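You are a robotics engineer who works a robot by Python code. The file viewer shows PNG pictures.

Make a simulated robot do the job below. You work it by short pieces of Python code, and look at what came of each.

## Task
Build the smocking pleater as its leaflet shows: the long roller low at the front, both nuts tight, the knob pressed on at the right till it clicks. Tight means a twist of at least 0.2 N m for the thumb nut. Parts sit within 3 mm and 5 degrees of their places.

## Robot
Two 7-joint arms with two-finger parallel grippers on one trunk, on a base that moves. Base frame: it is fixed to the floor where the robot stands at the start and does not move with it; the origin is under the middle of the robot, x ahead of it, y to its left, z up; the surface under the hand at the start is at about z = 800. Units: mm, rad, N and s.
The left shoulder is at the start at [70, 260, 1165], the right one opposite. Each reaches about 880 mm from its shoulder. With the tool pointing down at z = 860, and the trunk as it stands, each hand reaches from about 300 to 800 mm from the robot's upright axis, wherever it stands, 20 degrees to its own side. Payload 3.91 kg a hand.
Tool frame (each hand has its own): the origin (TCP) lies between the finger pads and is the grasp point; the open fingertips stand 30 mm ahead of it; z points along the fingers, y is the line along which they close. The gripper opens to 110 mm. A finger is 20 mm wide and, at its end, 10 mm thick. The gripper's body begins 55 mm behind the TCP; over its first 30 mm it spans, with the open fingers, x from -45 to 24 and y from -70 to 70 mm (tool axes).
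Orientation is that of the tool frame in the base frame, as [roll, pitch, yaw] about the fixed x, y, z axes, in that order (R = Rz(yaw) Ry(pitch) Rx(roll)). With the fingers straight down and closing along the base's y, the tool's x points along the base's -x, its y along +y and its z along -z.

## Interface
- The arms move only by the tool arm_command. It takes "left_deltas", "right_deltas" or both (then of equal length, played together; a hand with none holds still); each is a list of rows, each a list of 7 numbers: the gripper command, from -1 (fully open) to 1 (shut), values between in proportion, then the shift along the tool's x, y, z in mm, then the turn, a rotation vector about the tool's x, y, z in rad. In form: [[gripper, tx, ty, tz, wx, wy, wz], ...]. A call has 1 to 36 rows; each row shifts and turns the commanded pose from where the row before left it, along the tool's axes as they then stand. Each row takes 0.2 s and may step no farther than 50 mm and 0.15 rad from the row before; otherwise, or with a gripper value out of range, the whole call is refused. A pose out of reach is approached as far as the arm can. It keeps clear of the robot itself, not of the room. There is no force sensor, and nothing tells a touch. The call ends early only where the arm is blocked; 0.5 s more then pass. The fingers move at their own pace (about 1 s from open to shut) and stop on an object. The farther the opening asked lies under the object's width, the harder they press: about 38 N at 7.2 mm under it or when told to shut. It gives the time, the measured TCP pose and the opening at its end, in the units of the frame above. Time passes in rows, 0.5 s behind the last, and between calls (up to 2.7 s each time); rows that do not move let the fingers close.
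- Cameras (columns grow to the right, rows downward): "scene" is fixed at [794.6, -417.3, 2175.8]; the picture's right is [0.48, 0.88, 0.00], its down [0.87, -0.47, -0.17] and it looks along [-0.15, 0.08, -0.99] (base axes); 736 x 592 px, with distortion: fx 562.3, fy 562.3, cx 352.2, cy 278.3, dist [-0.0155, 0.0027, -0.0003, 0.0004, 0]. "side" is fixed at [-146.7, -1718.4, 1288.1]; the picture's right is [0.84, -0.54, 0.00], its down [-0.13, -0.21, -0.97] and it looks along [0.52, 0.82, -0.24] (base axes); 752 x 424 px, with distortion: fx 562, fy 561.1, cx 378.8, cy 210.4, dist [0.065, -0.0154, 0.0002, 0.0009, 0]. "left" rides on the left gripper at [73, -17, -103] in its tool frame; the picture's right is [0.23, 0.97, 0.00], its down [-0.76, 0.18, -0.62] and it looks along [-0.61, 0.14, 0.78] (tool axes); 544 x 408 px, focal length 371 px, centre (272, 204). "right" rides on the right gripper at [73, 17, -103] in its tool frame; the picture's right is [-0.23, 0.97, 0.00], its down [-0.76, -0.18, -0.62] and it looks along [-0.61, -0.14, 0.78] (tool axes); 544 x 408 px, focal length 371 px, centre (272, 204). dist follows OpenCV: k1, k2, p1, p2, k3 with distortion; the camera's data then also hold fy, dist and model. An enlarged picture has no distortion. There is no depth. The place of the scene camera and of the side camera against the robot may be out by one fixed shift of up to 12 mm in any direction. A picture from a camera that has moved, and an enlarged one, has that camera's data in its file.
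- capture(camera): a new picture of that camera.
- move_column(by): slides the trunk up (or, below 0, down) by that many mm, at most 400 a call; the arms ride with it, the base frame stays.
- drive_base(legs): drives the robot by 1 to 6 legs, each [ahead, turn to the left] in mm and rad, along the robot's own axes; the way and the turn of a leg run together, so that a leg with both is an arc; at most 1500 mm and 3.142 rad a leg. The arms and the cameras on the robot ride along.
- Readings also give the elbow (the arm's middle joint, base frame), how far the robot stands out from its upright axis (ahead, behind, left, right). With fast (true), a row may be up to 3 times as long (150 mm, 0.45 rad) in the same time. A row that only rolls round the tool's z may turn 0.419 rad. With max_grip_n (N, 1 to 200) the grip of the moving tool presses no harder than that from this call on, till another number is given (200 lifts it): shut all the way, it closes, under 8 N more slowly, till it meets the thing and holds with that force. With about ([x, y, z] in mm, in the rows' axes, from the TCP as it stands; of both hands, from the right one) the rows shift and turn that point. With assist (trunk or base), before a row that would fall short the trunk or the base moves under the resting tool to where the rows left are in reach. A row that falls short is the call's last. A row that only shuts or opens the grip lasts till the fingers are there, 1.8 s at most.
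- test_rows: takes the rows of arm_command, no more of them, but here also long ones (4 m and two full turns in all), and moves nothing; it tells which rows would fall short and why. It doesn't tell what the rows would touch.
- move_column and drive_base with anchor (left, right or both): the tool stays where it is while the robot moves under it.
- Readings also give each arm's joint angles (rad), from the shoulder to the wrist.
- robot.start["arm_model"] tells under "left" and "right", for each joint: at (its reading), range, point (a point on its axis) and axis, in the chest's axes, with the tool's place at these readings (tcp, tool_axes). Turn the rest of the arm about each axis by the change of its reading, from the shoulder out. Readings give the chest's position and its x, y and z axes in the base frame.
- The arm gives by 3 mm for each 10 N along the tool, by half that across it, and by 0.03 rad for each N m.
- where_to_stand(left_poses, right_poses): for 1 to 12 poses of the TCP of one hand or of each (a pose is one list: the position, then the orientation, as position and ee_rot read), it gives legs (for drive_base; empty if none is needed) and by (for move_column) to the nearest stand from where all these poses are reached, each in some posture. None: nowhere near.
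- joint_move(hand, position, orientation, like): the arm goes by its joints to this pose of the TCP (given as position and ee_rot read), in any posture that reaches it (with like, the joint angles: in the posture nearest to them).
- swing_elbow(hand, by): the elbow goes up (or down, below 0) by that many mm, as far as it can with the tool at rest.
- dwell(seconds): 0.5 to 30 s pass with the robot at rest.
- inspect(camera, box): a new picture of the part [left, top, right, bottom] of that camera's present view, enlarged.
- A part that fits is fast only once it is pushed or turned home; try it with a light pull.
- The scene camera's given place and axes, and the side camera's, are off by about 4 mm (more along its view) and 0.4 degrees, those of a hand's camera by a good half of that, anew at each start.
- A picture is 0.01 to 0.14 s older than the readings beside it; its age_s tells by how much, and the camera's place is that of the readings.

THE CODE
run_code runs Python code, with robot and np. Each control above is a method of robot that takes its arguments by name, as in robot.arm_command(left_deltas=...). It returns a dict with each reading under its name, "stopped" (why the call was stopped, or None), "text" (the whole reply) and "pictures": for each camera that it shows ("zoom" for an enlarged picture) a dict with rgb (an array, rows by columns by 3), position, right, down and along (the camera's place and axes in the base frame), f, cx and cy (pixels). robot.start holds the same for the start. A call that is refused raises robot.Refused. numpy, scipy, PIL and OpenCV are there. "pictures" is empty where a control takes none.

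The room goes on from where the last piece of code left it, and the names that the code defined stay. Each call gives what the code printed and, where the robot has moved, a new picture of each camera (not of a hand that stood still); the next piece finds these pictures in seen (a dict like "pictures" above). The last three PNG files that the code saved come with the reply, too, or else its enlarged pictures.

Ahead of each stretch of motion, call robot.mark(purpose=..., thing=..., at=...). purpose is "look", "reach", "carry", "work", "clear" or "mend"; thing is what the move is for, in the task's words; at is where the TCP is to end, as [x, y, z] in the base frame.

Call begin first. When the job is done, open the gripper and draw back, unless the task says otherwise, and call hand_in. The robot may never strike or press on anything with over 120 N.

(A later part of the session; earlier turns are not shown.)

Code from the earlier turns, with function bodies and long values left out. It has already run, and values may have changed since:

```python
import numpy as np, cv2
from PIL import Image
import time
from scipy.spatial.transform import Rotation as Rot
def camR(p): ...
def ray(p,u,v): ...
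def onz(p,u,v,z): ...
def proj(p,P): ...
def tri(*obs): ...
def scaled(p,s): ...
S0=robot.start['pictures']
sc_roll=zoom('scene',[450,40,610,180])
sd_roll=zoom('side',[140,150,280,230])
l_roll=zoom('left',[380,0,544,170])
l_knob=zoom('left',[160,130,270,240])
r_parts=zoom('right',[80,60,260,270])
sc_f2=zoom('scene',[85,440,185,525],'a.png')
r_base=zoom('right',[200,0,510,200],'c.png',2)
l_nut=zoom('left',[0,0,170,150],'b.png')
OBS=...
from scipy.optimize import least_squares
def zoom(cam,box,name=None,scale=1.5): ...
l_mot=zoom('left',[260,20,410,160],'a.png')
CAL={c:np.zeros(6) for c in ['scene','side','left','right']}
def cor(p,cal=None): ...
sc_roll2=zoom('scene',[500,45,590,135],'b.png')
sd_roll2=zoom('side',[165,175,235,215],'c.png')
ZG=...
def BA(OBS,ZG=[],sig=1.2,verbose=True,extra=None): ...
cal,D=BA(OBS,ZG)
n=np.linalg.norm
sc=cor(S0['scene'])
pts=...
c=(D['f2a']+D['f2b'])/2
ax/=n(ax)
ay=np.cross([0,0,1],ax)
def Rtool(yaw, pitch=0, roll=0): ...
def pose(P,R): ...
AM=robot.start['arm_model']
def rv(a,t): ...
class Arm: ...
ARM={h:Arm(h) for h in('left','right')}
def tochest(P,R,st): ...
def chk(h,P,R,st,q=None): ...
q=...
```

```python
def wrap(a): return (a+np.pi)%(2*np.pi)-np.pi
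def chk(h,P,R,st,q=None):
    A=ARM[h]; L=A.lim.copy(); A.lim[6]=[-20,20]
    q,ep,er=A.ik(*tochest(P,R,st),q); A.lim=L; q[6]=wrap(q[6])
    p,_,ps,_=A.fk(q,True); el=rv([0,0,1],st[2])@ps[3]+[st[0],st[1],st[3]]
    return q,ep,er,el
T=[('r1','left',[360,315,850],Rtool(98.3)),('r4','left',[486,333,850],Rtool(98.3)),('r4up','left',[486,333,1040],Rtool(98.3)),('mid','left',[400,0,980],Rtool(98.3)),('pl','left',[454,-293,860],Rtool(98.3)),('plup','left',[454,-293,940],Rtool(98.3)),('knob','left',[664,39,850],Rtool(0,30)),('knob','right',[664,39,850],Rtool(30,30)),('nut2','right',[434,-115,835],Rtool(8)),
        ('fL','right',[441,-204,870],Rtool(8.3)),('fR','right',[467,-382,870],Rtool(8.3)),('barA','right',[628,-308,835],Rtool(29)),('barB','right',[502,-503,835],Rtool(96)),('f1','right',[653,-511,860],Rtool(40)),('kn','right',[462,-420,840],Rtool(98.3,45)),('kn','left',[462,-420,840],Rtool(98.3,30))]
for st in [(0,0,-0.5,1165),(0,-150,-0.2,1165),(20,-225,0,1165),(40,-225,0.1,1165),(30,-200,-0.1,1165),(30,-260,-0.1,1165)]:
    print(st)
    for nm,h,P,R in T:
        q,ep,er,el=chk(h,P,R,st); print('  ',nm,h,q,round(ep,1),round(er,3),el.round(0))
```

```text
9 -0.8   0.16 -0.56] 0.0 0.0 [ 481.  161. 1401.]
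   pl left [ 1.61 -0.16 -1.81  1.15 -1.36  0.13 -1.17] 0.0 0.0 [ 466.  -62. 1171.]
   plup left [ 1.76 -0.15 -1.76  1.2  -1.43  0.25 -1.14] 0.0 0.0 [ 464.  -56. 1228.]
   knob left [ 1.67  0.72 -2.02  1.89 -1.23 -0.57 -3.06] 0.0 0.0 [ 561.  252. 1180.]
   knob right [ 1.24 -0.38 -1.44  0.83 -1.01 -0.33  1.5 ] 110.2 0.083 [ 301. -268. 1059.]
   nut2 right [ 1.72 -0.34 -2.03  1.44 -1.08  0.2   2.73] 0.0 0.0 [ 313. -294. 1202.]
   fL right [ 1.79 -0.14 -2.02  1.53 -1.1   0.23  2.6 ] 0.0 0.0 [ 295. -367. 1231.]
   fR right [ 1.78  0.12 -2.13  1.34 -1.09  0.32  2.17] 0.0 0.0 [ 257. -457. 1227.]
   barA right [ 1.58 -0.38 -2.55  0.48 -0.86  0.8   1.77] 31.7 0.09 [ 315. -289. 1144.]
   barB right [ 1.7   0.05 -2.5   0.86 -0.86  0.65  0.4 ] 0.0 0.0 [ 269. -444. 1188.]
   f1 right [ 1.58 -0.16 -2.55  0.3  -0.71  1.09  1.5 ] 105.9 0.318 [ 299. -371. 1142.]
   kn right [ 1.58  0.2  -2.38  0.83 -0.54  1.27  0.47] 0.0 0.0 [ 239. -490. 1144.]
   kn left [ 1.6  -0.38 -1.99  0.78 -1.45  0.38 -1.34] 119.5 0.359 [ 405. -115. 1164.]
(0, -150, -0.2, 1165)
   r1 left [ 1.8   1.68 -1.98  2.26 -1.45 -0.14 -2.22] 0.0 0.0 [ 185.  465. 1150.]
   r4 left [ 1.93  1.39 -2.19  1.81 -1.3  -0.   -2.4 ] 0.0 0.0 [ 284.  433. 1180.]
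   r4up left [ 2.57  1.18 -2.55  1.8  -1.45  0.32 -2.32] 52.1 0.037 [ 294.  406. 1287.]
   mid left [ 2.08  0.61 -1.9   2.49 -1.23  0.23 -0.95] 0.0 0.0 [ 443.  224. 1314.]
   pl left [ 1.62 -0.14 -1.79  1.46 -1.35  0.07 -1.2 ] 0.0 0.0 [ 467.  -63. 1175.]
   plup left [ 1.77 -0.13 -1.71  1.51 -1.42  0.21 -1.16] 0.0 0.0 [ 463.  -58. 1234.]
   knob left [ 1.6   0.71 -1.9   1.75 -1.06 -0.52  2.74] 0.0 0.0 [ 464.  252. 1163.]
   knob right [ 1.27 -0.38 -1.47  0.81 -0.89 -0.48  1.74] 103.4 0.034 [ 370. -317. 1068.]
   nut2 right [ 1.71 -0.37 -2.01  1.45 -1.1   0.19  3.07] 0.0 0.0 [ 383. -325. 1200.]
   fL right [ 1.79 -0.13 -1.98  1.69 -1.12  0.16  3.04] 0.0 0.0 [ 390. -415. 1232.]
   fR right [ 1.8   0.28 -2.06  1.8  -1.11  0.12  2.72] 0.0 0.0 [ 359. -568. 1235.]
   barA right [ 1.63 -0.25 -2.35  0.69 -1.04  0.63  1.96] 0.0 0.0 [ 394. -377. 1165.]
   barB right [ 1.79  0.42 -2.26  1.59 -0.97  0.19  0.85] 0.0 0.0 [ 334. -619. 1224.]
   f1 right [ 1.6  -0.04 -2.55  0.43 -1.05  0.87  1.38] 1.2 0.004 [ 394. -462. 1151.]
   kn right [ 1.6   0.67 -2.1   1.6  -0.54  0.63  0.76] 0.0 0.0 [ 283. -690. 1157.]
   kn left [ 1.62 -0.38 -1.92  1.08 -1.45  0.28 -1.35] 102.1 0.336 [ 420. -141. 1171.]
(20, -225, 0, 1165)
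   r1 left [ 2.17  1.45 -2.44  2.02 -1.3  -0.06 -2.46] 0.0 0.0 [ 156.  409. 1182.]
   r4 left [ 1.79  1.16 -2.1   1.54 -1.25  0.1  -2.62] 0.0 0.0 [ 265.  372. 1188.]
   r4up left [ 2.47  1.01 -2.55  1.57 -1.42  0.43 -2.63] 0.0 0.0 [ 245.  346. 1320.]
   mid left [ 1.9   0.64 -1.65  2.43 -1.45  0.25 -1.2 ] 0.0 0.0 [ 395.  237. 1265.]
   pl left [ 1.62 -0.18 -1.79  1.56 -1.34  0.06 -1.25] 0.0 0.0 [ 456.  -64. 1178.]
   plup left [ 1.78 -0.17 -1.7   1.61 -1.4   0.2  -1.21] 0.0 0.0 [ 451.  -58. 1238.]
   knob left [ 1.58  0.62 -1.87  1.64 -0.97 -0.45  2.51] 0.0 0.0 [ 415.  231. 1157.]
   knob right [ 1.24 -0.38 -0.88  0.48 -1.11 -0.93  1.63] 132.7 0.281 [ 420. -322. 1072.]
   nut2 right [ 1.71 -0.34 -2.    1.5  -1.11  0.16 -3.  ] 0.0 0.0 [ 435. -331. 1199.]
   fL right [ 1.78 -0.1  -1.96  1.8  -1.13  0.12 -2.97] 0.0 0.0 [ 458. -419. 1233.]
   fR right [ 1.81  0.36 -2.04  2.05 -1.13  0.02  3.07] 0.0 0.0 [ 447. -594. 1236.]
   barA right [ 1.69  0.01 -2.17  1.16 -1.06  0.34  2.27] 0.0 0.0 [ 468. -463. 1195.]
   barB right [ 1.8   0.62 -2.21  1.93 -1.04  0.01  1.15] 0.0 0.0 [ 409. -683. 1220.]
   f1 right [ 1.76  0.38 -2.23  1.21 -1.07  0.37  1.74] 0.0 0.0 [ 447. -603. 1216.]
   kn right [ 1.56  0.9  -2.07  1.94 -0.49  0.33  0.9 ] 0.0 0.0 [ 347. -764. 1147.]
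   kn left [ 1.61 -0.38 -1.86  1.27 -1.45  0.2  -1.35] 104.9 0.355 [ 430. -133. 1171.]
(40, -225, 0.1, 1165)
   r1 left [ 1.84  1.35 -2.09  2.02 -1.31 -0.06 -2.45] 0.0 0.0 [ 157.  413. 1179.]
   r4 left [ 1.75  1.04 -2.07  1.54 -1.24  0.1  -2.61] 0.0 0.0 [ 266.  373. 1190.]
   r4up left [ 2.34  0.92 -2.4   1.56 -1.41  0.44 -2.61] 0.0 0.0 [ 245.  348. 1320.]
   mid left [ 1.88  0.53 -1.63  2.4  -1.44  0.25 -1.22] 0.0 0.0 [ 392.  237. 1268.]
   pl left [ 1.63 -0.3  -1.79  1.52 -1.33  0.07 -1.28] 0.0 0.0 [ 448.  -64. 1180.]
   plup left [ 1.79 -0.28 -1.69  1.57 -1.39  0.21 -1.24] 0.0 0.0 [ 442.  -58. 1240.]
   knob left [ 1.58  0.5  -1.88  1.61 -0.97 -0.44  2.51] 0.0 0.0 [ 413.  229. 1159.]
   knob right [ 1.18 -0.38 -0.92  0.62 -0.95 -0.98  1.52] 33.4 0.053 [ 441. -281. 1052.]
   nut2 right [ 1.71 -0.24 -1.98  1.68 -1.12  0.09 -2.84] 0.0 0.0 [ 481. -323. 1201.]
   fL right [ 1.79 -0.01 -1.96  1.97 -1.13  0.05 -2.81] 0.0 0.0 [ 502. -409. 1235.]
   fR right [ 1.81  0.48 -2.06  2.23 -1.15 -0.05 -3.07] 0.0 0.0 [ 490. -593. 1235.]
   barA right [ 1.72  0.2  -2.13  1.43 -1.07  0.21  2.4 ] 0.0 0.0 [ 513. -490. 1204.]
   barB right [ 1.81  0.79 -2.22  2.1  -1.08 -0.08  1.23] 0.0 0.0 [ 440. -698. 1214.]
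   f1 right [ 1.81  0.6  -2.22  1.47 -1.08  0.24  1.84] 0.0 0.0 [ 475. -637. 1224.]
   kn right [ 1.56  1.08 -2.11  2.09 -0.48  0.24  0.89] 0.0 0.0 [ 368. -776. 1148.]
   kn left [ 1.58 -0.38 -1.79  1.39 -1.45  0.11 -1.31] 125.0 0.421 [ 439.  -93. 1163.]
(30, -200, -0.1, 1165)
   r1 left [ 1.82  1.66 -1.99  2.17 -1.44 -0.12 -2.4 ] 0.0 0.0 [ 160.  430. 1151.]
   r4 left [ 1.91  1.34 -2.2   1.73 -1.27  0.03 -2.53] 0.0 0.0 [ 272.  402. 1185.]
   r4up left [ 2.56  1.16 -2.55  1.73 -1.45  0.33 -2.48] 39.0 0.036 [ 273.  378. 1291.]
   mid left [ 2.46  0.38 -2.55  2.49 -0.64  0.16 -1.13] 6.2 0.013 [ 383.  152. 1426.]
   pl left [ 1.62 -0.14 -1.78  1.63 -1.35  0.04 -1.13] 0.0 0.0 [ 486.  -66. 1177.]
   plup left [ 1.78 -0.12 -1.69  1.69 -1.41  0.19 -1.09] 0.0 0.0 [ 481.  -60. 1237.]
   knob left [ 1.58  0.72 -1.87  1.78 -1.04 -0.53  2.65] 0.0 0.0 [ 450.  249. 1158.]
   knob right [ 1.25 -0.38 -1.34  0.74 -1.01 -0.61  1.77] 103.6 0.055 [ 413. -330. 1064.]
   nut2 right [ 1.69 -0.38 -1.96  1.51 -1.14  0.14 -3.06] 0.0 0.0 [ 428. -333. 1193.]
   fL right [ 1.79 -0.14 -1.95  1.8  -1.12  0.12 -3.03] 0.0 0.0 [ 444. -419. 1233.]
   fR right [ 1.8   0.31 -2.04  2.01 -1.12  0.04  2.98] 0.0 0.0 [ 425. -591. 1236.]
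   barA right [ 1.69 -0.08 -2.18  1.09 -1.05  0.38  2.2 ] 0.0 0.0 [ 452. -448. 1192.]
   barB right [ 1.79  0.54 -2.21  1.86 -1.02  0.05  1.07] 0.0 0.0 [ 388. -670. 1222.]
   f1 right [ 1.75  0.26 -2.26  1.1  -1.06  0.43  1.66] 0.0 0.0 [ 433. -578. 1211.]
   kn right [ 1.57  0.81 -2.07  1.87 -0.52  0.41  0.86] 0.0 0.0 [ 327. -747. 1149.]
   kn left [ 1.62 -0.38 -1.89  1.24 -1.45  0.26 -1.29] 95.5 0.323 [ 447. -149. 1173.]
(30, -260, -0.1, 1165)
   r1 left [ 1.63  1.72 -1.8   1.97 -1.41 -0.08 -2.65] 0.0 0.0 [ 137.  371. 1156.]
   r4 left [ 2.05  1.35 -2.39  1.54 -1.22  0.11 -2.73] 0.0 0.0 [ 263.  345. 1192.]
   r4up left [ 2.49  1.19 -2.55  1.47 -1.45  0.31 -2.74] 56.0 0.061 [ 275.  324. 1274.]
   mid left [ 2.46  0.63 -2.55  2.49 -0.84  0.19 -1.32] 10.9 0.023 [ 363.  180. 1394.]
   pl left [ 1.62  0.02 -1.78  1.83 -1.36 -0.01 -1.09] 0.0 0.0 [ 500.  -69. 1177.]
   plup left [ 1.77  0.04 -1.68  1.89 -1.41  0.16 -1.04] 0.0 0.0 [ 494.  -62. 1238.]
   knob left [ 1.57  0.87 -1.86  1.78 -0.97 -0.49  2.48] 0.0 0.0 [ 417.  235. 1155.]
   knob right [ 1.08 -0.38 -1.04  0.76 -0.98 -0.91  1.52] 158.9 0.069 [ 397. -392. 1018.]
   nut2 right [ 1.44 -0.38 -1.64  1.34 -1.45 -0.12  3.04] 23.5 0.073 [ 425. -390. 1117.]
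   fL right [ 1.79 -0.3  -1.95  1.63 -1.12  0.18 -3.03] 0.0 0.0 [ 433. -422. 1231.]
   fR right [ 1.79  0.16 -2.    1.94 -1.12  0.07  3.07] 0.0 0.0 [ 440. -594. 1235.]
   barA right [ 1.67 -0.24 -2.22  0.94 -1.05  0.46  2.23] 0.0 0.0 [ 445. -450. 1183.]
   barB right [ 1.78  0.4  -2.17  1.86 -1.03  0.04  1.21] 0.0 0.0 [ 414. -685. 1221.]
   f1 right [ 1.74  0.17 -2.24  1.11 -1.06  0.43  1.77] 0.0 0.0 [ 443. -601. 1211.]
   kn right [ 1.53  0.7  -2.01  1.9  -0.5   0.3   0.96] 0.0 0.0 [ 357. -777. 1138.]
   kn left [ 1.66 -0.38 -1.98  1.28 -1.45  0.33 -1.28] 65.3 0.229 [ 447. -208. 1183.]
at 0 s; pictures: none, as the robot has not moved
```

```python
hd=-1.426
for d in (520,560,600,650):
    st=(d*np.cos(hd),d*np.sin(hd),hd,1165)
    for P in ([777,-982,855],[777,-982,950]):
        q,ep,er,el=chk('left',P,Rtool(20),st); print(d,P,q,round(ep,1),round(er,3),el.round(0))
print('floor things',[onz(sc,u,v,0).round() for u,v in [(55,65),(150,60),(185,35),(0,400)]],'side table',[onz(sc,u,v,800).round() for u,v in [(45,377),(0,398)]])
from scipy.spatial.transform import Slerp
ST=dict(robot.start)
LOG=[]
def upd(r):
    global ST
    ST={**ST,**{k:v for k,v in r.items() if k not in('pictures',)}}
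    LOG.append({k:v for k,v in r.items() if k not in('pictures','text')})
    if r.get('stopped'): print('STOPPED:',r['stopped'])
    return r
def cur(h): return np.array(ST[h+'_position'],float),Rot.from_euler('xyz',ST[h+'_ee_rot']).as_matrix()
def gw(w): return float(np.clip(1-2*w/110,-1,1))
def show(h):
    P,R=cur(h); x=-R[:,0]
    print(h,'t',ST['time_s'],'P',P,'yaw %.2f'%np.degrees(np.arctan2(x[1],x[0])),'z-axis',(R[:,2]*1000).round(0),'w',ST[h+'_gripper_width'],'q',ST[h+'_joint angles'],'el',ST[h+'_elbow'],'base',ST['robot x, y, heading'],'chest z',ST['chest position'][2])
def plan(P0,R0,wps,v=44.,w=0.135,blend=40.,acc=0.34):
    """poses, one a row, through the way points (P,R[,speed]) with rounded corners and eased ends"""
    Ps=[np.array(P0,float)]+[np.array(a[0],float) for a in wps]; Rs=[R0]+[a[1] for a in wps]
    vs=[a[2] if len(a)>2 else v for a in wps]
    m=len(Ps)-1; sl=Slerp(np.arange(m+1),Rot.from_matrix(np.array(Rs)))
    def lin(u):
        i=min(int(u),m-1); return Ps[i]+(u-i)*(Ps[i+1]-Ps[i])
    L=[max(n(Ps[i+1]-Ps[i]),1e-6) for i in range(m)]
    us=np.linspace(0,m,400*m+1); pts=np.array([lin(u) for u in us])
    for i in range(1,m):
        b=min(blend,L[i-1]*.45,L[i]*.45); ua=i-b/L[i-1]; ub=i+b/L[i]; A=lin(ua);B=lin(ub)
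        for k in np.where((us>ua)&(us<ub))[0]:
            t=0.5*(us[k]-ua)/(i-ua) if us[k]<i else 0.5+0.5*(us[k]-i)/(ub-i)
            pts[k]=(1-t)**2*A+2*t*(1-t)*Ps[i]+t*t*B
    rr=sl(us); dth=(rr[:-1].inv()*rr[1:]).magnitude(); dp=n(np.diff(pts,axis=0),axis=1)
    ds=np.maximum(np.maximum(dp/44.,dth/w),1e-9)
    vl=np.array([vs[min(int(u),m-1)] for u in us[:-1]])/44.
    vm=np.minimum(1,vl*ds/np.maximum(dp/44.,1e-12)); sp=np.r_[0,np.minimum(vm[:-1],vm[1:]),0]
    for k in range(len(ds)): sp[k+1]=min(sp[k+1],np.sqrt(sp[k]**2+2*acc*ds[k]))
    for k in range(len(ds)-1,-1,-1): sp[k]=min(sp[k],np.sqrt(sp[k+1]**2+2*acc*ds[k]))
    t=np.r_[0,np.cumsum(2*ds/np.maximum(sp[:-1]+sp[1:],1e-9))]
    N=max(1,int(np.ceil(t[-1]))); uu=np.clip(np.interp(np.arange(1,N+1)*t[-1]/N,t,us),0,m)
    return [(np.array([np.interp(u,us,pts[:,j]) for j in range(3)]),sl(u).as_matrix(),u) for u in uu]
def torows(P,R,poses,g):
    rows=[]
    for k,a in enumerate(poses):
        gg=g(a[2]) if callable(g) else g
        rows.append([float(gg)]+[float(x) for x in R.T@(a[0]-P)]+[float(x) for x in Rot.from_matrix(R.T@a[1]).as_rotvec()]); P,R=a[0],a[1]
    return rows
GR={'left':-1.,'right':-1.}
def send(h,rows,**kw):
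    r=None
    for i in range(0,len(rows),36):
        r=upd(robot.arm_command(**{h+'_deltas':rows[i:i+36]},**kw)); GR[h]=rows[min(i+35,len(rows)-1)][0]
        if r.get('stopped'): break
    return r
def go(h,wps,g=None,test=True,dry=False,start=None,kw={},**k):
    P,R=start or cur(h); g=GR[h] if g is None else g
    rows=torows(P,R,plan(P,R,wps,**k),g)
    if dry:
        print(len(rows),'rows',robot.test_rows(**{h+'_deltas':rows[:36]})['text']); return rows
    r=send(h,rows,**kw); show(h); print('  off by',cur(h)[0]-np.array(wps[-1][0]),(Rot.from_matrix(cur(h)[1]@wps[-1][1].T).as_rotvec()*1000).round(1),'rows',len(rows)); return r
def pic(cam):
    r=robot.capture(camera=cam); p=r['pictures'][cam]; p['cam']=cam; return p
rows=go('left',[([420,60,1000],Rtool(10))],dry=True); print(np.array(rows))
```

```text
520 [777, -982, 855] [ 1.67  0.8  -2.26  0.7  -1.2   0.51 -2.96] 0.0 0.0 [ 636. -787. 1172.]
520 [777, -982, 950] [ 1.89  0.78 -2.4   0.73 -1.33  0.59 -3.01] 0.0 0.0 [ 631. -783. 1233.]
560 [777, -982, 855] [ 1.75  0.97 -2.2   1.01 -1.2   0.34 -2.87] 0.0 0.0 [ 678. -773. 1188.]
560 [777, -982, 950] [ 2.03  0.94 -2.39  1.05 -1.31  0.44 -2.88] 0.0 0.0 [ 672. -766. 1250.]
600 [777, -982, 855] [ 1.82  1.11 -2.21  1.23 -1.21  0.24 -2.81] 0.0 0.0 [ 706. -766. 1193.]
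600 [777, -982, 950] [ 2.15  1.06 -2.44  1.27 -1.32  0.36 -2.8 ] 0.0 0.0 [ 698. -758. 1256.]
650 [777, -982, 855] [ 1.95  1.24 -2.32  1.45 -1.2   0.17 -2.75] 0.0 0.0 [ 729. -763. 1199.]
650 [777, -982, 950] [ 2.34  1.2  -2.54  1.48 -1.35  0.28 -2.75] 0.0 0.0 [ 722. -753. 1254.]
floor things [array([-932., -894.,    0.]), array([-757., -532.,    0.]), array([-790., -352.,    0.]), array([  237., -1638.,     0.])] side table [array([  445., -1073.,   800.]), array([  439., -1189.,   800.])]
7 rows every row is in reach
[[ -1.    -1.64  -0.65   5.28  -0.     0.    -0.01]
 [ -1.    -4.91  -1.98  15.82  -0.     0.    -0.02]
 [ -1.    -8.11  -3.48  26.37  -0.     0.    -0.04]
 [ -1.   -10.36  -4.9   34.2   -0.     0.    -0.05]
 [ -1.    -7.81  -4.15  26.37  -0.     0.    -0.04]
 [ -1.    -4.6   -2.66  15.82  -0.     0.    -0.02]
 [ -1.    -1.51  -0.92   5.27  -0.     0.    -0.01]]
at 0 s; pictures: scene, side
```

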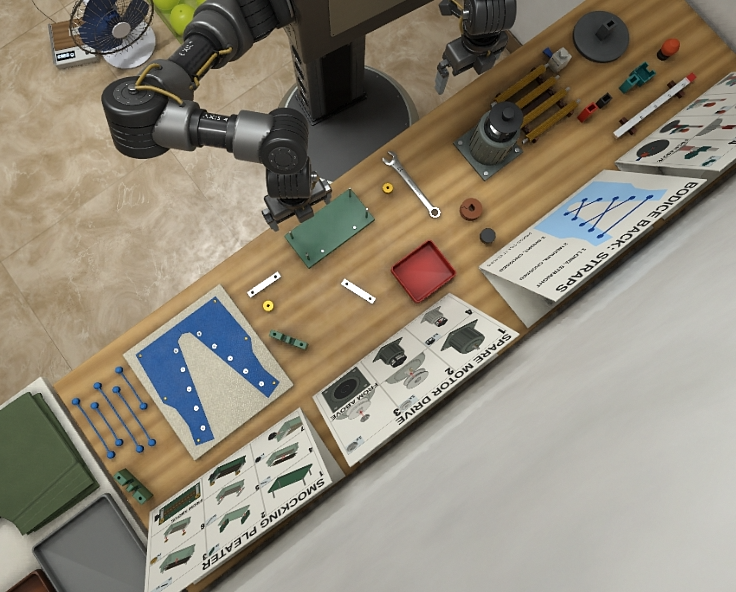

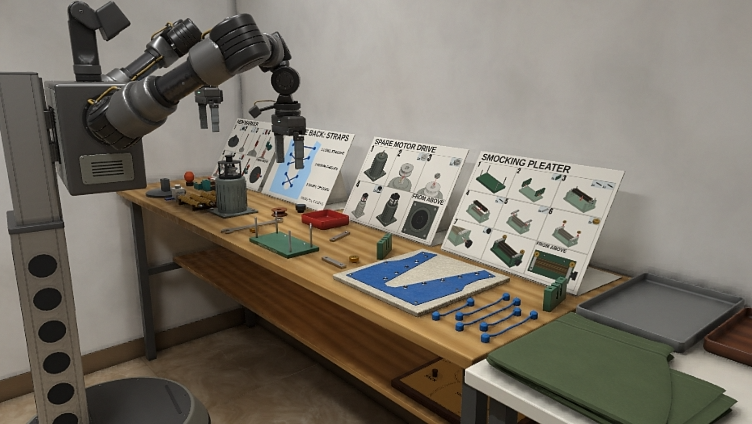

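```python
def mark_pts(p,pts,name=None,col=(255,0,0),r=4,img=None,corr=True):
    im=(p['rgb'] if img is None else img).copy()
    for u,v in proj(cor(p) if corr else p,pts):
        if abs(u)<5000 and abs(v)<5000:
            u16,v16=int(round(u*16)),int(round(v*16))
            cv2.line(im,(u16-16*r,v16),(u16+16*r,v16),col,1,cv2.LINE_AA,4); cv2.line(im,(u16,v16-16*r),(u16,v16+16*r),col,1,cv2.LINE_AA,4)
    if name: Image.fromarray(im).save(name)
    return im
FT={}
for h,boxes in [('left',[[80,80,171,185],[375,140,466,245]]),('right',[[90,140,181,245],[390,80,481,185]])]:
    P,R=cur(h); ims=[]
    for b in boxes:
        p=zoom(h,b,scale=1.5); FT[h,len(ims)]=p; p['tool']=(P,R)
        ims.append(mark_pts(p,[P+R@[x,y,30] for x in(-10,10) for y in(-55,55)]))
    print(h,ims[0].shape)
    Image.fromarray(np.vstack(ims)).save(h+'.png')
```

```text
left (612, 816, 3)
right (612, 816, 3)
at 0 s; pictures: left.png, right.png
```

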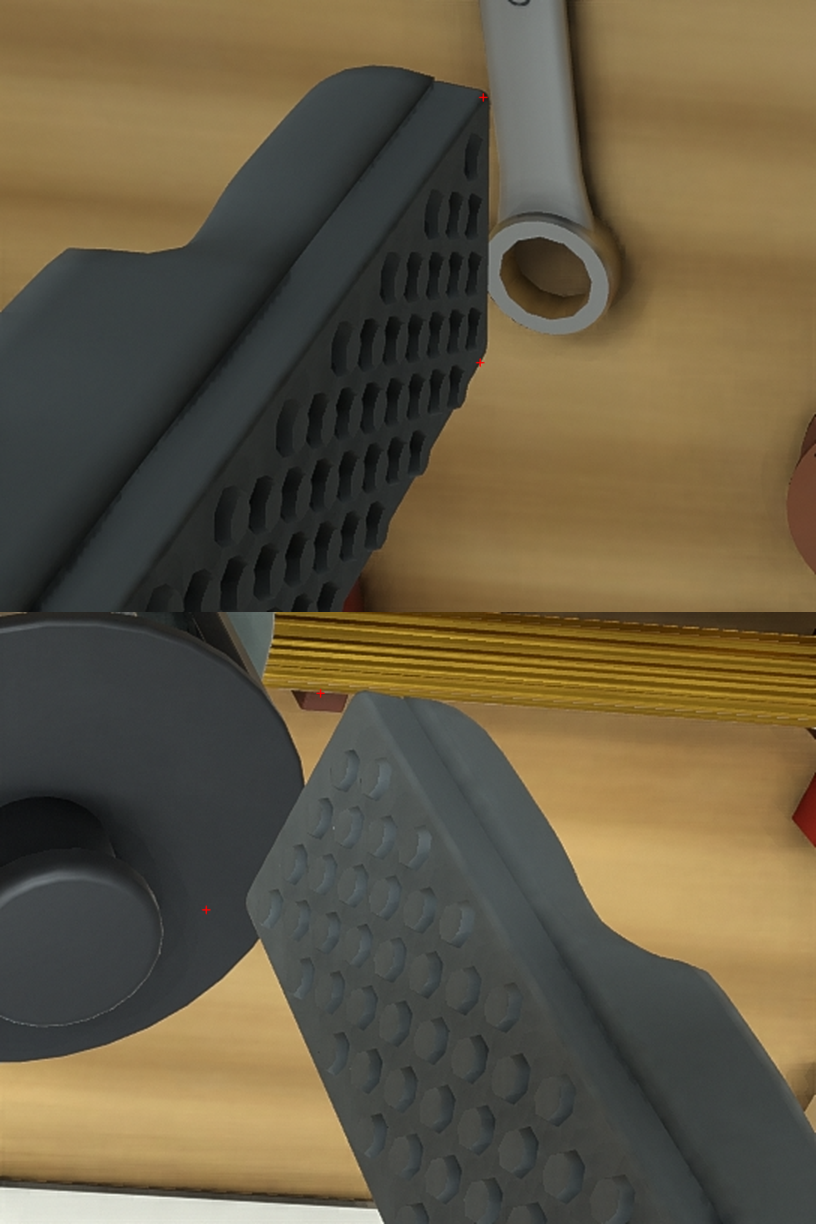

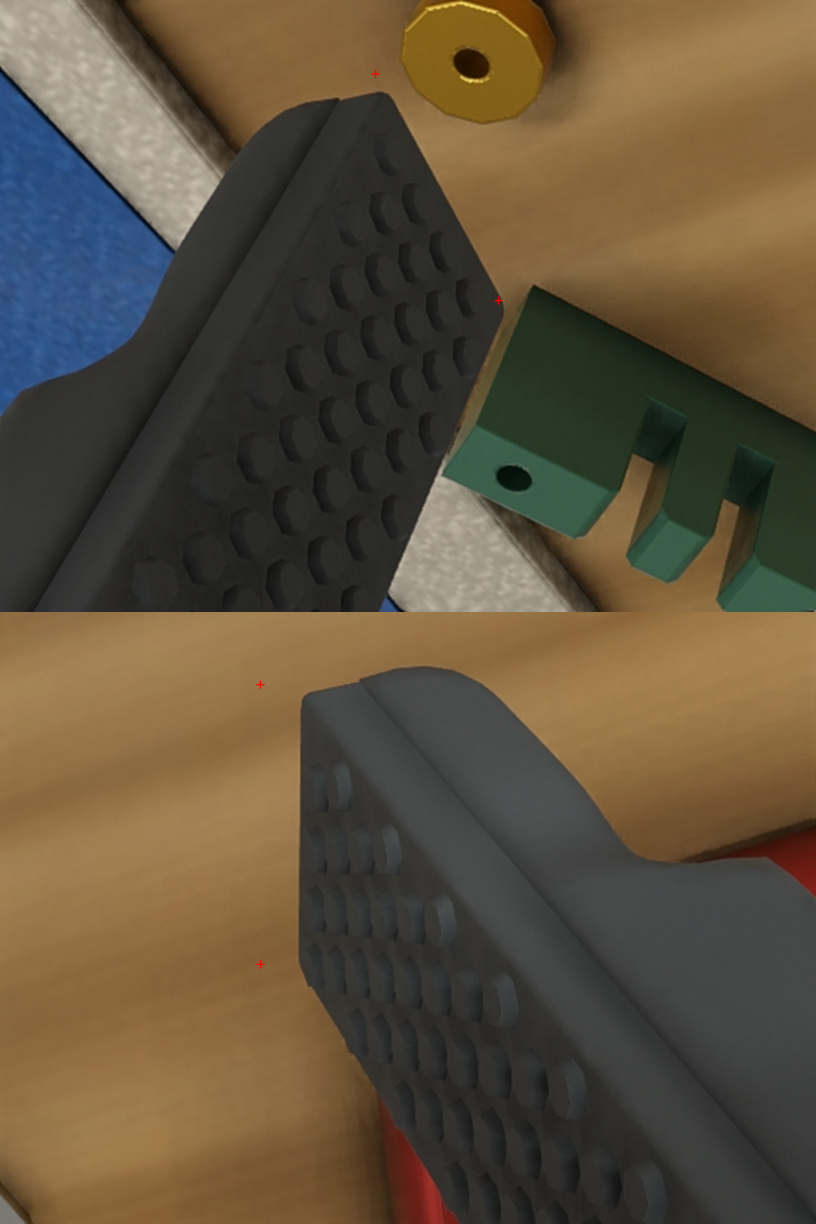

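```python
F2=(D['f2a']+D['f2b'])/2
robot.mark(purpose='reach',thing='end frame at the far right of the bench',at=[777,-982,856])
r=upd(robot.drive_base(legs=[[0,-1.426],[610,0]])); print(r['text'])
go('left',[([600,-975,1010],Rtool(0)),([777,-982,935],Rtool(20))],dry=True,blend=90);
```

```text
time_s: 7.1
left_position: [196.5, -966.7, 1130.5]
left_ee_rot: [3.141, 0.0, 1.692]
left_gripper_width: 110.1
left_joint angles: [2.187, 0.246, -1.477, 2.087, -1.461, 0.637, -2.805]
left_elbow: [440.1, -930.7, 1383.4]
right_position: [-222.4, -1095.2, 1070.7]
right_ee_rot: [3.14, -0.001, 1.691]
right_gripper_width: 110.2
right_joint angles: [2.309, 0.838, -2.051, 2.009, -1.461, 0.469, 2.651]
right_elbow: [-409.9, -941.7, 1340.8]
trunk travel left (down, up): [-675.0, 265.0]
robot x, y, heading: [77.4, -603.1, -1.451]
stands out: [507.0, 284.0, 387.0, 601.0]
chest position: [75.0, -600.1, 1165.5]
chest axes: [[0.1196, -0.9928, 0.0011], [0.9928, 0.1196, 0.0001], [-0.0003, 0.0011, 1.0]]
19 rows every row is in reach
at 7 s; pictures: scene, right, left, side
```

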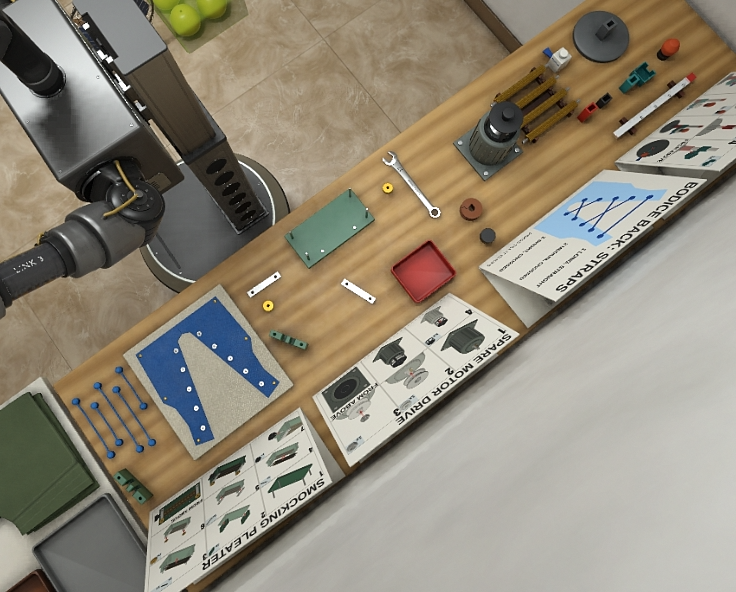

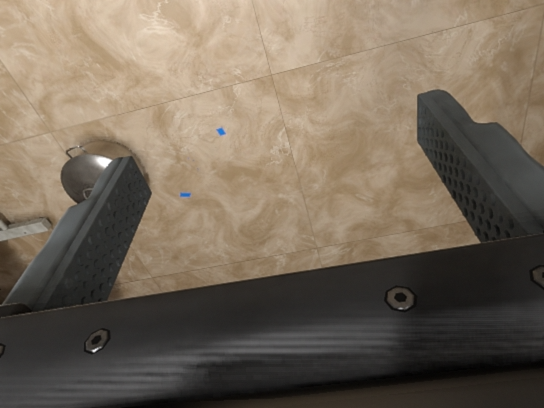

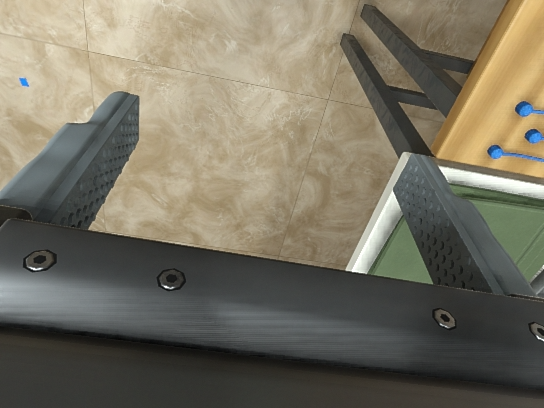

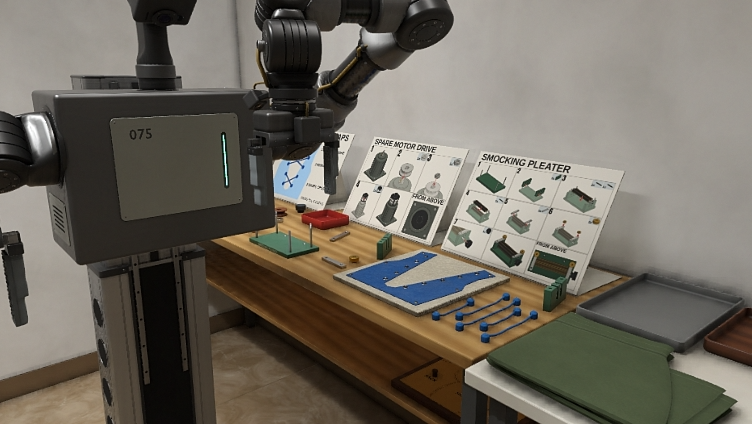

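```python
sc_base2=zoom('scene',[270,175,393,274])
r=go('left',[([640,-985,1000],Rtool(5)),([777,-982,895],Rtool(20))],g=lambda u:gw(110-60*min(1,u/1.5)),blend=90)
def hz(h,box,name=None,scale=1.5):
    p=zoom(h,box,name,scale); p['tool']=cur(h); p['t']=ST['time_s']; p['w_']=ST[h+'_gripper_width']; return p
l_f2=hz('left',[170,0,440,260],scale=2)
mark_pts(l_f2,[D['f2a'],D['f2b']],'a.png');
```

```text
left t 11.4 P [ 777.4 -982.9  894.6] yaw 19.86 z-axis [    1.     4. -1000.] w 50.0 q [2.021, 1.138, -2.403, 1.255, -1.23, 0.3, -2.824] el [693.3, -767.3, 1223.8] base [77.4, -603.0, -1.451] chest z 1167.4
  off by [ 0.4 -0.9 -0.4] [ 4.1 -0.7 -2.5] rows 19
at 11 s; pictures: scene, left, side, a.png
```

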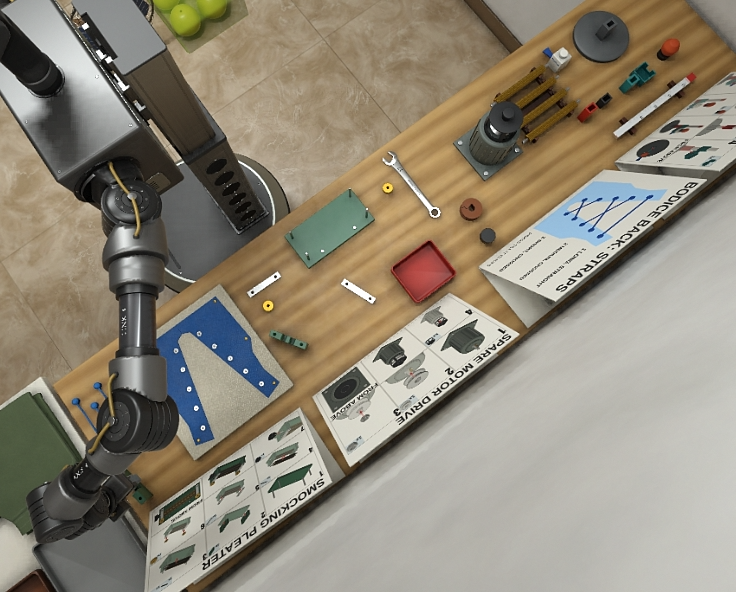

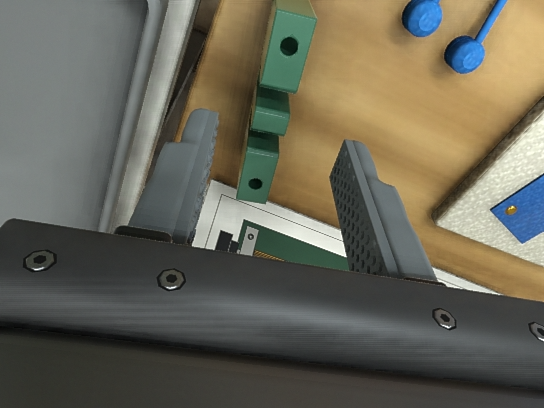

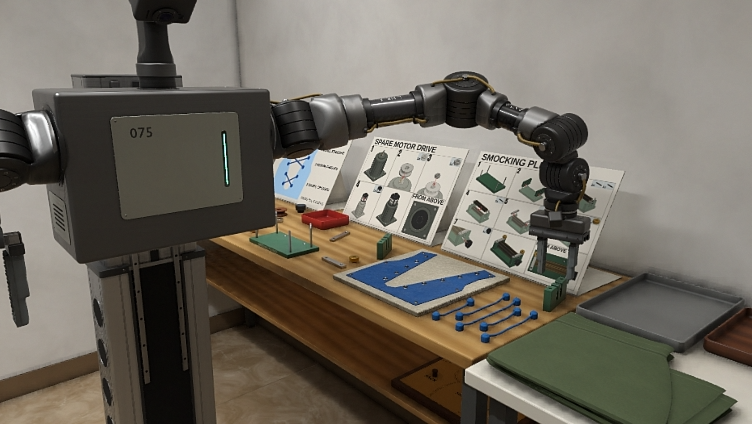

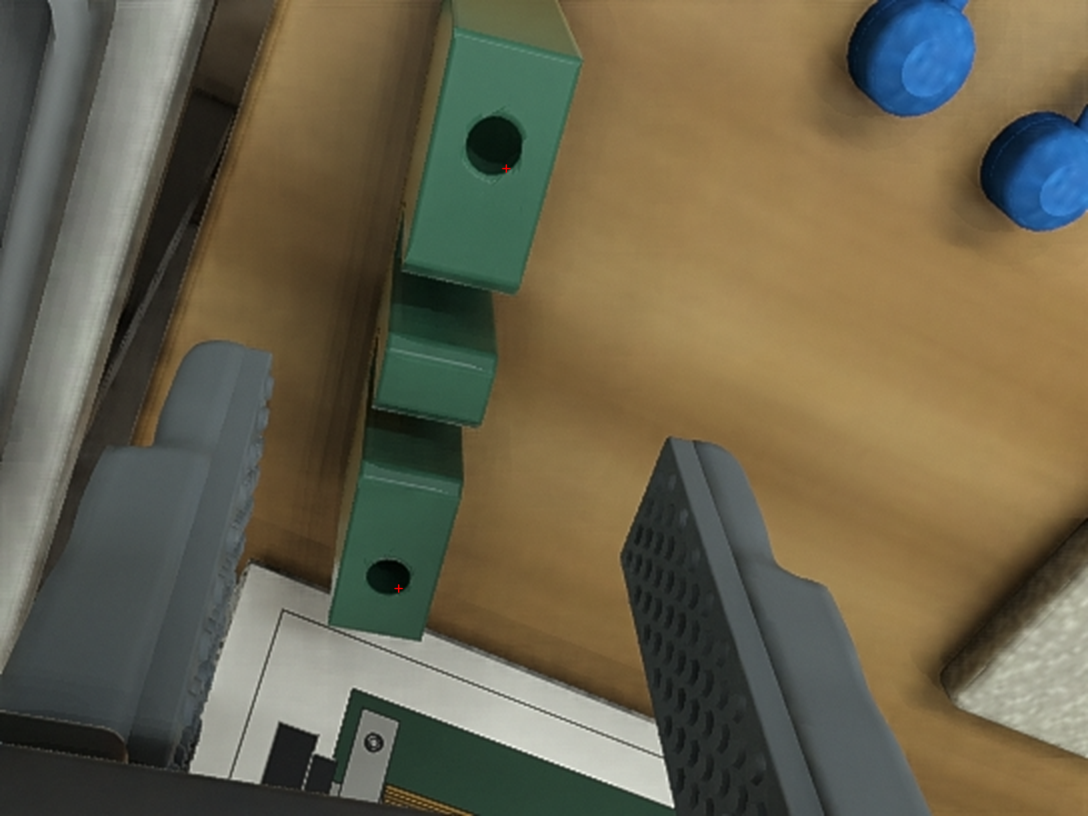

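```python
sd_h=zoom('side',[500,245,625,315])
P,R=cur('left')
mark_pts(sd_h,[P+R@[x,y,30] for x in(-10,10) for y in(-25,25,-35,35)],'a.png')
l_f2a=hz('left',[245,10,336,78],'b.png'); l_f2b=hz('left',[210,140,301,208],'c.png')
print(P,R,l_f2['position'],R.T@(l_f2['position']-P))
```

```text
[ 777.4 -982.9  894.6] [[-0.94 -0.34  0.  ]
 [-0.34  0.94  0.  ]
 [-0.    0.   -1.  ]] [  714.6 -1024.4   997.5] [  72.96  -17.33 -103.11]
at 11 s; pictures: a.png, b.png, c.png
```

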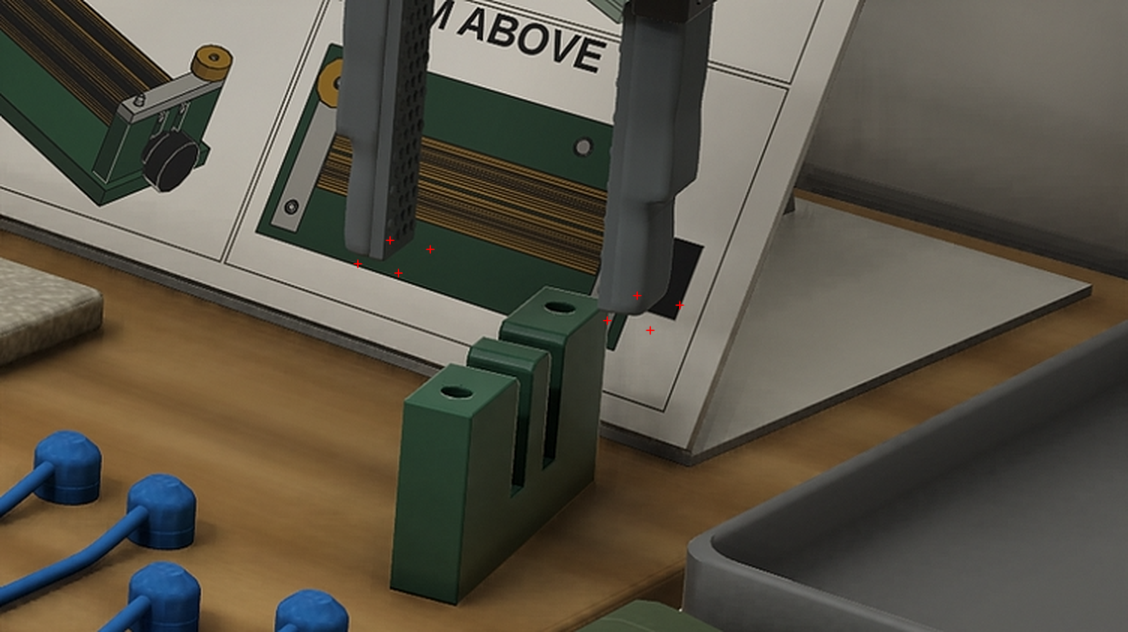

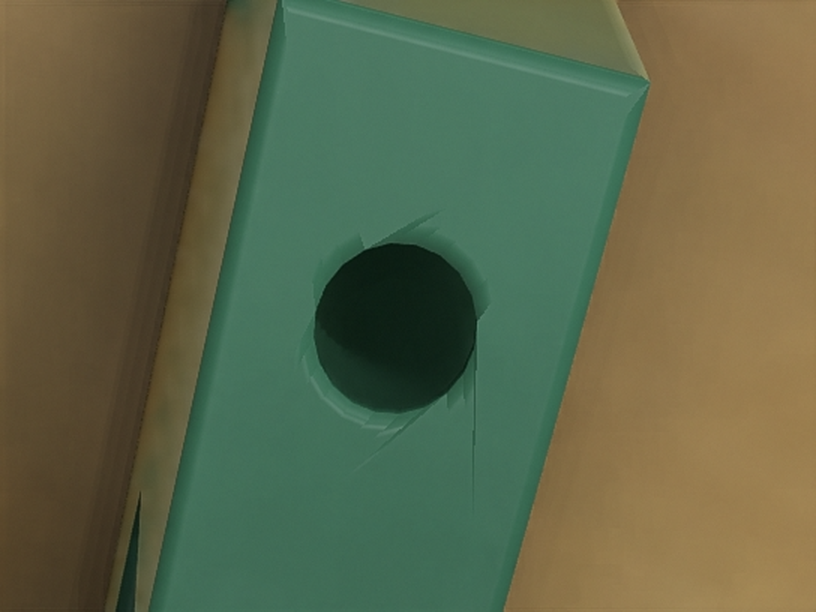

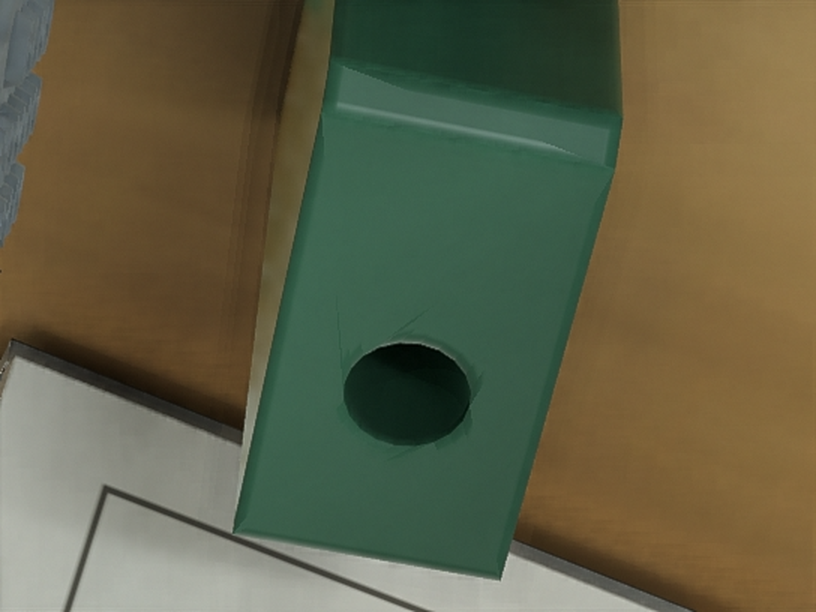

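```python
for p in [l_roll,l_knob,l_nut,l_mot,FT['left',0],FT['left',1]]: p['t']=0.0; p['tool']=FT['left',0]['tool']
for p in [r_parts,r_base,FT['right',0],FT['right',1]]: p['t']=0.0; p['tool']=FT['right',0]['tool']
OBS['f2a'].append((l_f2a,395.5,327.5)); OBS['f2b'].append((l_f2b,407,393.5))
OBS['pFL'].append((sc_base2,*proj(cor(sc_base2),D['pFL'])[0])); OBS['pFL'].pop()
# fingertip sightings: (picture,u,v, hand, shot, sx, sy, opening)
FO=[(FT['left',0],489,92,'left',0.0,1,-1,110),(FT['left',0],487,357,'left',0.0,-1,-1,110),(FT['left',1],361,78,'left',0.0,1,1,110),(FT['left',1],244,291,'left',0.0,-1,1,110),
(FT['right',0],385,91,'right',0.0,1,-1,110),(FT['right',0],505,311,'right',0.0,-1,-1,110),(FT['right',1],302,82,'right',0.0,1,1,110),(FT['right',1],299,354,'right',0.0,-1,1,110),
(l_f2,272,352,'left',11.4,1,-1,50),(l_f2,669,435,'left',11.4,1,1,50),(l_f2,620,556,'left',11.4,-1,1,50),
(sd_h,384,261,'left',11.4,1,1,50),(sd_h,414,238,'left',11.4,-1,1,50),(sd_h,597,311,'left',11.4,1,-1,50)]
SHOT={('left',0.0):FT['left',0]['tool'],('right',0.0):FT['right',0]['tool'],('left',11.4):l_f2['tool']}
# nominal camera mounts in the tool frame
def nomcam(h):
    s=-1 if h=='left' else 1
    p=np.array([73,17.*s,-103]); al=np.array([-0.6055,-0.1418*s,0.7832]); al/=n(al); rt=np.array([-0.228*s,0.9737,0]); rt-=al*(rt@al); rt/=n(rt)
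    return p,np.array([rt,np.cross(al,rt),al])
def camat(p,T,c):
    """picture p of a hand camera with the tool at T, mount offset c"""
    p0,R0=nomcam(p['cam']); q=dict(p); q['position']=T[0]+T[1]@(p0+R0.T@c[:3]); q['right'],q['down'],q['along']=Rot.from_rotvec(c[3:]).as_matrix().T@R0@T[1].T
    return q
def meanpose(p):
    """tool pose: mean of the TCP reading and of the camera's own reading"""
    p0,R0=nomcam(p['cam']); Rc=camR(p).T@R0; Pc=np.array(p['position'])-Rc@p0; P,R=p['tool']
    return (P+Pc)/2,Rot.from_matrix(np.array([R,Rc])).mean().as_matrix(),Pc-P,Rot.from_matrix(Rc@R.T).as_rotvec()*1e3
for p in (l_roll,r_base,l_f2): print(meanpose(p)[2:]); SHOT[p['cam'],p['t']]=meanpose(p)[:2]
DS={}
_cor0=cor
def shotpose(key,ds=None):
    d=(DS if ds is None else ds).get(key,np.zeros(6)); P,R=SHOT[key]
    return P+d[:3],Rot.from_rotvec(d[3:]*1e-3).as_matrix()@R
def cor(p,cal=None,ds=None):
    if p['cam'] in('scene','side'): return _cor0(p,cal)
    return camat(p,shotpose((p['cam'],p['t']),ds),(cal or CAL)[p['cam']])
def hz(h,box,name=None,scale=1.5):
    p=zoom(h,box,name,scale); p['tool']=cur(h); p['t']=ST['time_s']; p['w_']=ST[h+'_gripper_width']
    SHOT.setdefault((h,p['t']),meanpose(p)[:2]); return p
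FG=np.array([10,0,30.])
def BA(sig=1.2,verbose=True,only=None):
    global D,FG
    names=list(OBS); cams=['scene','side','left','right']
    keys=sorted({(p['cam'],p['t']) for o in OBS.values() for p,u,v in o if p['cam'] in('left','right')}|{(f[3],f[4]) for f in FO})
    X0=np.array([D[k] if k in D else tri(*[(cor(p),u,v) for p,u,v in OBS[k]])[0] for k in names]); K=len(keys); o0=30+6*K
    def unpack(x):
        cal={c:x[6*i:6*i+6]*np.array([1,1,1,1e-3,1e-3,1e-3]) for i,c in enumerate(cams)}
        return cal,x[24:27],x[27:30],dict(zip(keys,x[30:o0].reshape(-1,6))),x[o0:].reshape(-1,3)
    bypic={}
    for i,k in enumerate(names):
        for p,u,v in OBS[k]: bypic.setdefault(id(p),[p,[],[]]); bypic[id(p)][1].append(i); bypic[id(p)][2].append((u,v))
    def fres(cal,fg,ds):
        r=[]
        for p,u,v,h,t,sx,sy,w in FO:
            P,R=shotpose((h,t),ds); r.append(proj(cor(p,cal,ds),P+R@[sx*fg[0],sy*(w/2+fg[1]),fg[2]])[0]-[u,v])
        return np.array(r)
    def res(x):
        cal,sh,fg,ds,X=unpack(x); r=[]
        for p,ii,uv in bypic.values(): r+=list((proj(cor(p,cal,ds),X[ii])-uv).ravel()/(sig*p.get('w',1)))
        r+=list(fres(cal,fg,ds).ravel()/3.); r+=list((fg-[10,0,30])/[0.5,0.3,0.5])
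        for c in cams:
            if c in('scene','side'):
                R=camR(S0[c]); r+=list((cal[c][:3]-R@sh)/np.array([2.5,2.5,4])); r+=list(cal[c][3:]/0.005)
            else:
                r+=list(cal[c][:3]/np.array([1.5,1.5,3])); r+=list(cal[c][3:]/0.003)
        r+=list(sh/5)
        for k in keys: r+=list(ds[k]/[.45,.45,.45,.9,.9,.9])
        Dd=dict(zip(names,X))
        for g in ZG:
            z=np.array([Dd[k][2] for k in g if k in Dd]); r+=list((z-z.mean())/0.1)
        return np.array(r)
    x0=np.r_[np.concatenate([CAL[c]*np.array([1,1,1,1e3,1e3,1e3]) for c in cams]),np.zeros(3),FG,np.concatenate([DS.get(k,np.zeros(6)) for k in keys]),X0.ravel()]
    s=least_squares(res,x0,loss='soft_l1',f_scale=2,max_nfev=25)
    cal,sh,fg,ds,X=unpack(s.x); D.update(zip(names,X)); CAL.update(cal); DS.update(ds); FG=fg
    sd=np.sqrt(np.diag(np.linalg.inv(s.jac.T@s.jac)))
    if verbose:
        for i,c in enumerate(cams): print(c,s.x[6*i:6*i+6],'+-',sd[6*i:6*i+6])
        print('finger',fg,'res',n(fres(cal,fg,ds),axis=1).round(1))
        for k in keys: print(k,ds[k])
        for i,k in enumerate(names):
            if only is None or k in only: print(k,D[k],'+-',sd[o0+3*i:o0+3+3*i],[round(float(n(proj(cor(p),D[k])[0]-[u,v])),1) for p,u,v in OBS[k]])
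t0=time.time(); BA(); print(time.time()-t0)
for a,b in [('pFL','pBL'),('pFR','pBR'),('pFL','pFR'),('pBL','pBR'),('barA1','barA2'),('barB1','barB2'),('f1a','f1b'),('f2a','f2b')]:
    d=D[b]-D[a]; print(a,b,round(n(d[:2]),2),round(np.degrees(np.arctan2(d[1],d[0])),2))
q=cor(l_f2a); z=D['f2a'][2]; print('hole dia',n(onz(q,315,327,z)-onz(q,476,327,z)),'thick',n(onz(q,281,0,z)-onz(q,649,82,z)))
```

```text
(array([ 0.52, -0.66, -0.8 ]), array([0.27, 0.9 , 0.25]))
(array([-1.42,  0.64,  0.2 ]), array([1.12, 0.17, 0.39]))
(array([ 0.52, -0.26,  0.35]), array([ 1.24, -3.01, -1.45]))
scene [-3.85  4.57 -1.44 -0.74  3.38  7.27] +- [2.48 2.32 1.16 1.64 1.8  0.72]
side [ 2.09 -0.85 -8.88 -0.89  4.06 -0.09] +- [1.5  1.67 1.4  1.04 0.95 1.01]
left [-2.58 -0.35 -2.26  0.66  1.51  2.89] +- [0.36 0.44 0.73 1.95 1.97 1.24]
right [-0.03 -2.21  4.29 -2.18  0.17  0.92] +- [0.31 0.43 0.7  1.91 1.71 1.2 ]
finger [ 9.74  0.55 29.84] res [1.1 3.6 2.6 1.3 1.7 0.5 1.3 1.4 2.9 2.7 2.3 0.4 0.7 2.4]
('left', 0.0) [-0.38  0.11  0.23  0.13  0.15  0.6 ]
('left', 11.4) [-0.32  0.17 -0.19  0.06  0.05 -0.11]
('right', 0.0) [ 0.93 -0.25 -0.05 -0.11 -0.34  0.07]
pFL [ 408.08 -210.6   871.71] +- [0.65 0.63 0.82] [0.3, 0.4]
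pBL [ 475.15 -200.83  878.64] +- [0.6  0.58 0.8 ] [0.3, 2.0, 0.9]
pFR [ 433.78 -388.62  871.73] +- [0.56 0.47 0.82] [0.4, 1.2, 0.9]
pBR [ 501.22 -378.97  878.69] +- [0.56 0.47 0.8 ] [0.8, 0.8, 0.3]
sL [ 484.95 -239.97  812.17] +- [0.61 0.57 0.82] [0.3, 0.2, 0.1]
sR [ 499.3  -338.86  812.18] +- [0.59 0.51 0.82] [0.5, 0.7, 0.5]
cFR [ 418.7  -404.36  810.15] +- [0.62 0.58 0.8 ] [0.4, 1.4]
cBR [ 520.55 -388.81  810.19] +- [0.61 0.56 0.8 ] [1.0, 1.1]
cBL [ 490.63 -185.6   810.19] +- [0.63 0.63 0.8 ] [1.1, 1.3, 1.2, 0.6]
barA1 [ 599.95 -326.17  807.3 ] +- [0.61 0.55 0.77] [0.4, 0.6, 0.3]
barA2 [ 659.82 -293.47  807.32] +- [0.64 0.58 0.77] [0.6, 0.5, 0.5]
barB1 [ 498.7  -471.51  807.3 ] +- [0.58 0.52 0.77] [0.5, 0.8, 0.3]
barB2 [ 505.88 -538.97  807.32] +- [0.58 0.53 0.77] [1.0, 0.9, 0.5]
nut1 [ 555.16 -520.1   813.29] +- [0.57 0.52 0.79] [0.3, 0.5, 0.2]
f1a [ 628.32 -535.96  846.57] +- [0.56 0.51 0.75] [0.3, 0.4, 0.4]
f1b [ 680.12 -492.16  846.57] +- [0.57 0.52 0.75] [0.1, 0.5, 0.2]
f2a [ 745.83 -997.64  846.59] +- [0.53 0.47 0.75] [0.6, 0.7, 0.2]
f2b [ 809.5  -974.4   846.58] +- [0.55 0.47 0.75] [0.8, 0.4, 0.1]
nut2 [ 435.39 -116.58  813.27] +- [0.66 0.62 0.8 ] [0.9, 0.2, 0.8]
knob [665.75  37.72 824.29] +- [0.72 0.71 0.88] [0.6, 0.6, 0.4]
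pul [585.57  39.16 819.85] +- [0.73 0.69 0.86] [0.9, 2.7, 1.3]
mFR [419.82 106.67 810.81] +- [0.76 0.71 0.91] [0.7, 0.3, 2.2]
mBR [522.59 121.73 810.82] +- [0.79 0.77 0.91] [0.2, 0.4, 0.3]
mFL [405.   209.97 810.86] +- [0.81 0.88 0.91] [0.6, 1.0]
r1R [374.76 224.79 820.27] +- [0.8  0.87 0.92] [0.1, 0.3, 0.3]
r2R [416.25 230.98 820.28] +- [0.82 0.94 0.93] [1.1, 1.0]
21.397865295410156
pFL pBL 67.78 8.29
pFR pBR 68.13 8.14
pFL pFR 179.87 -81.79
pBL pBR 180.04 -81.68
barA1 barA2 68.22 28.64
barB1 barB2 67.84 -83.92
f1a f1b 67.83 40.21
f2a f2b 67.78 20.05
hole dia 7.04614944350722 thick 15.764453899101031
at 11 s; pictures: none, as the robot has not moved
```

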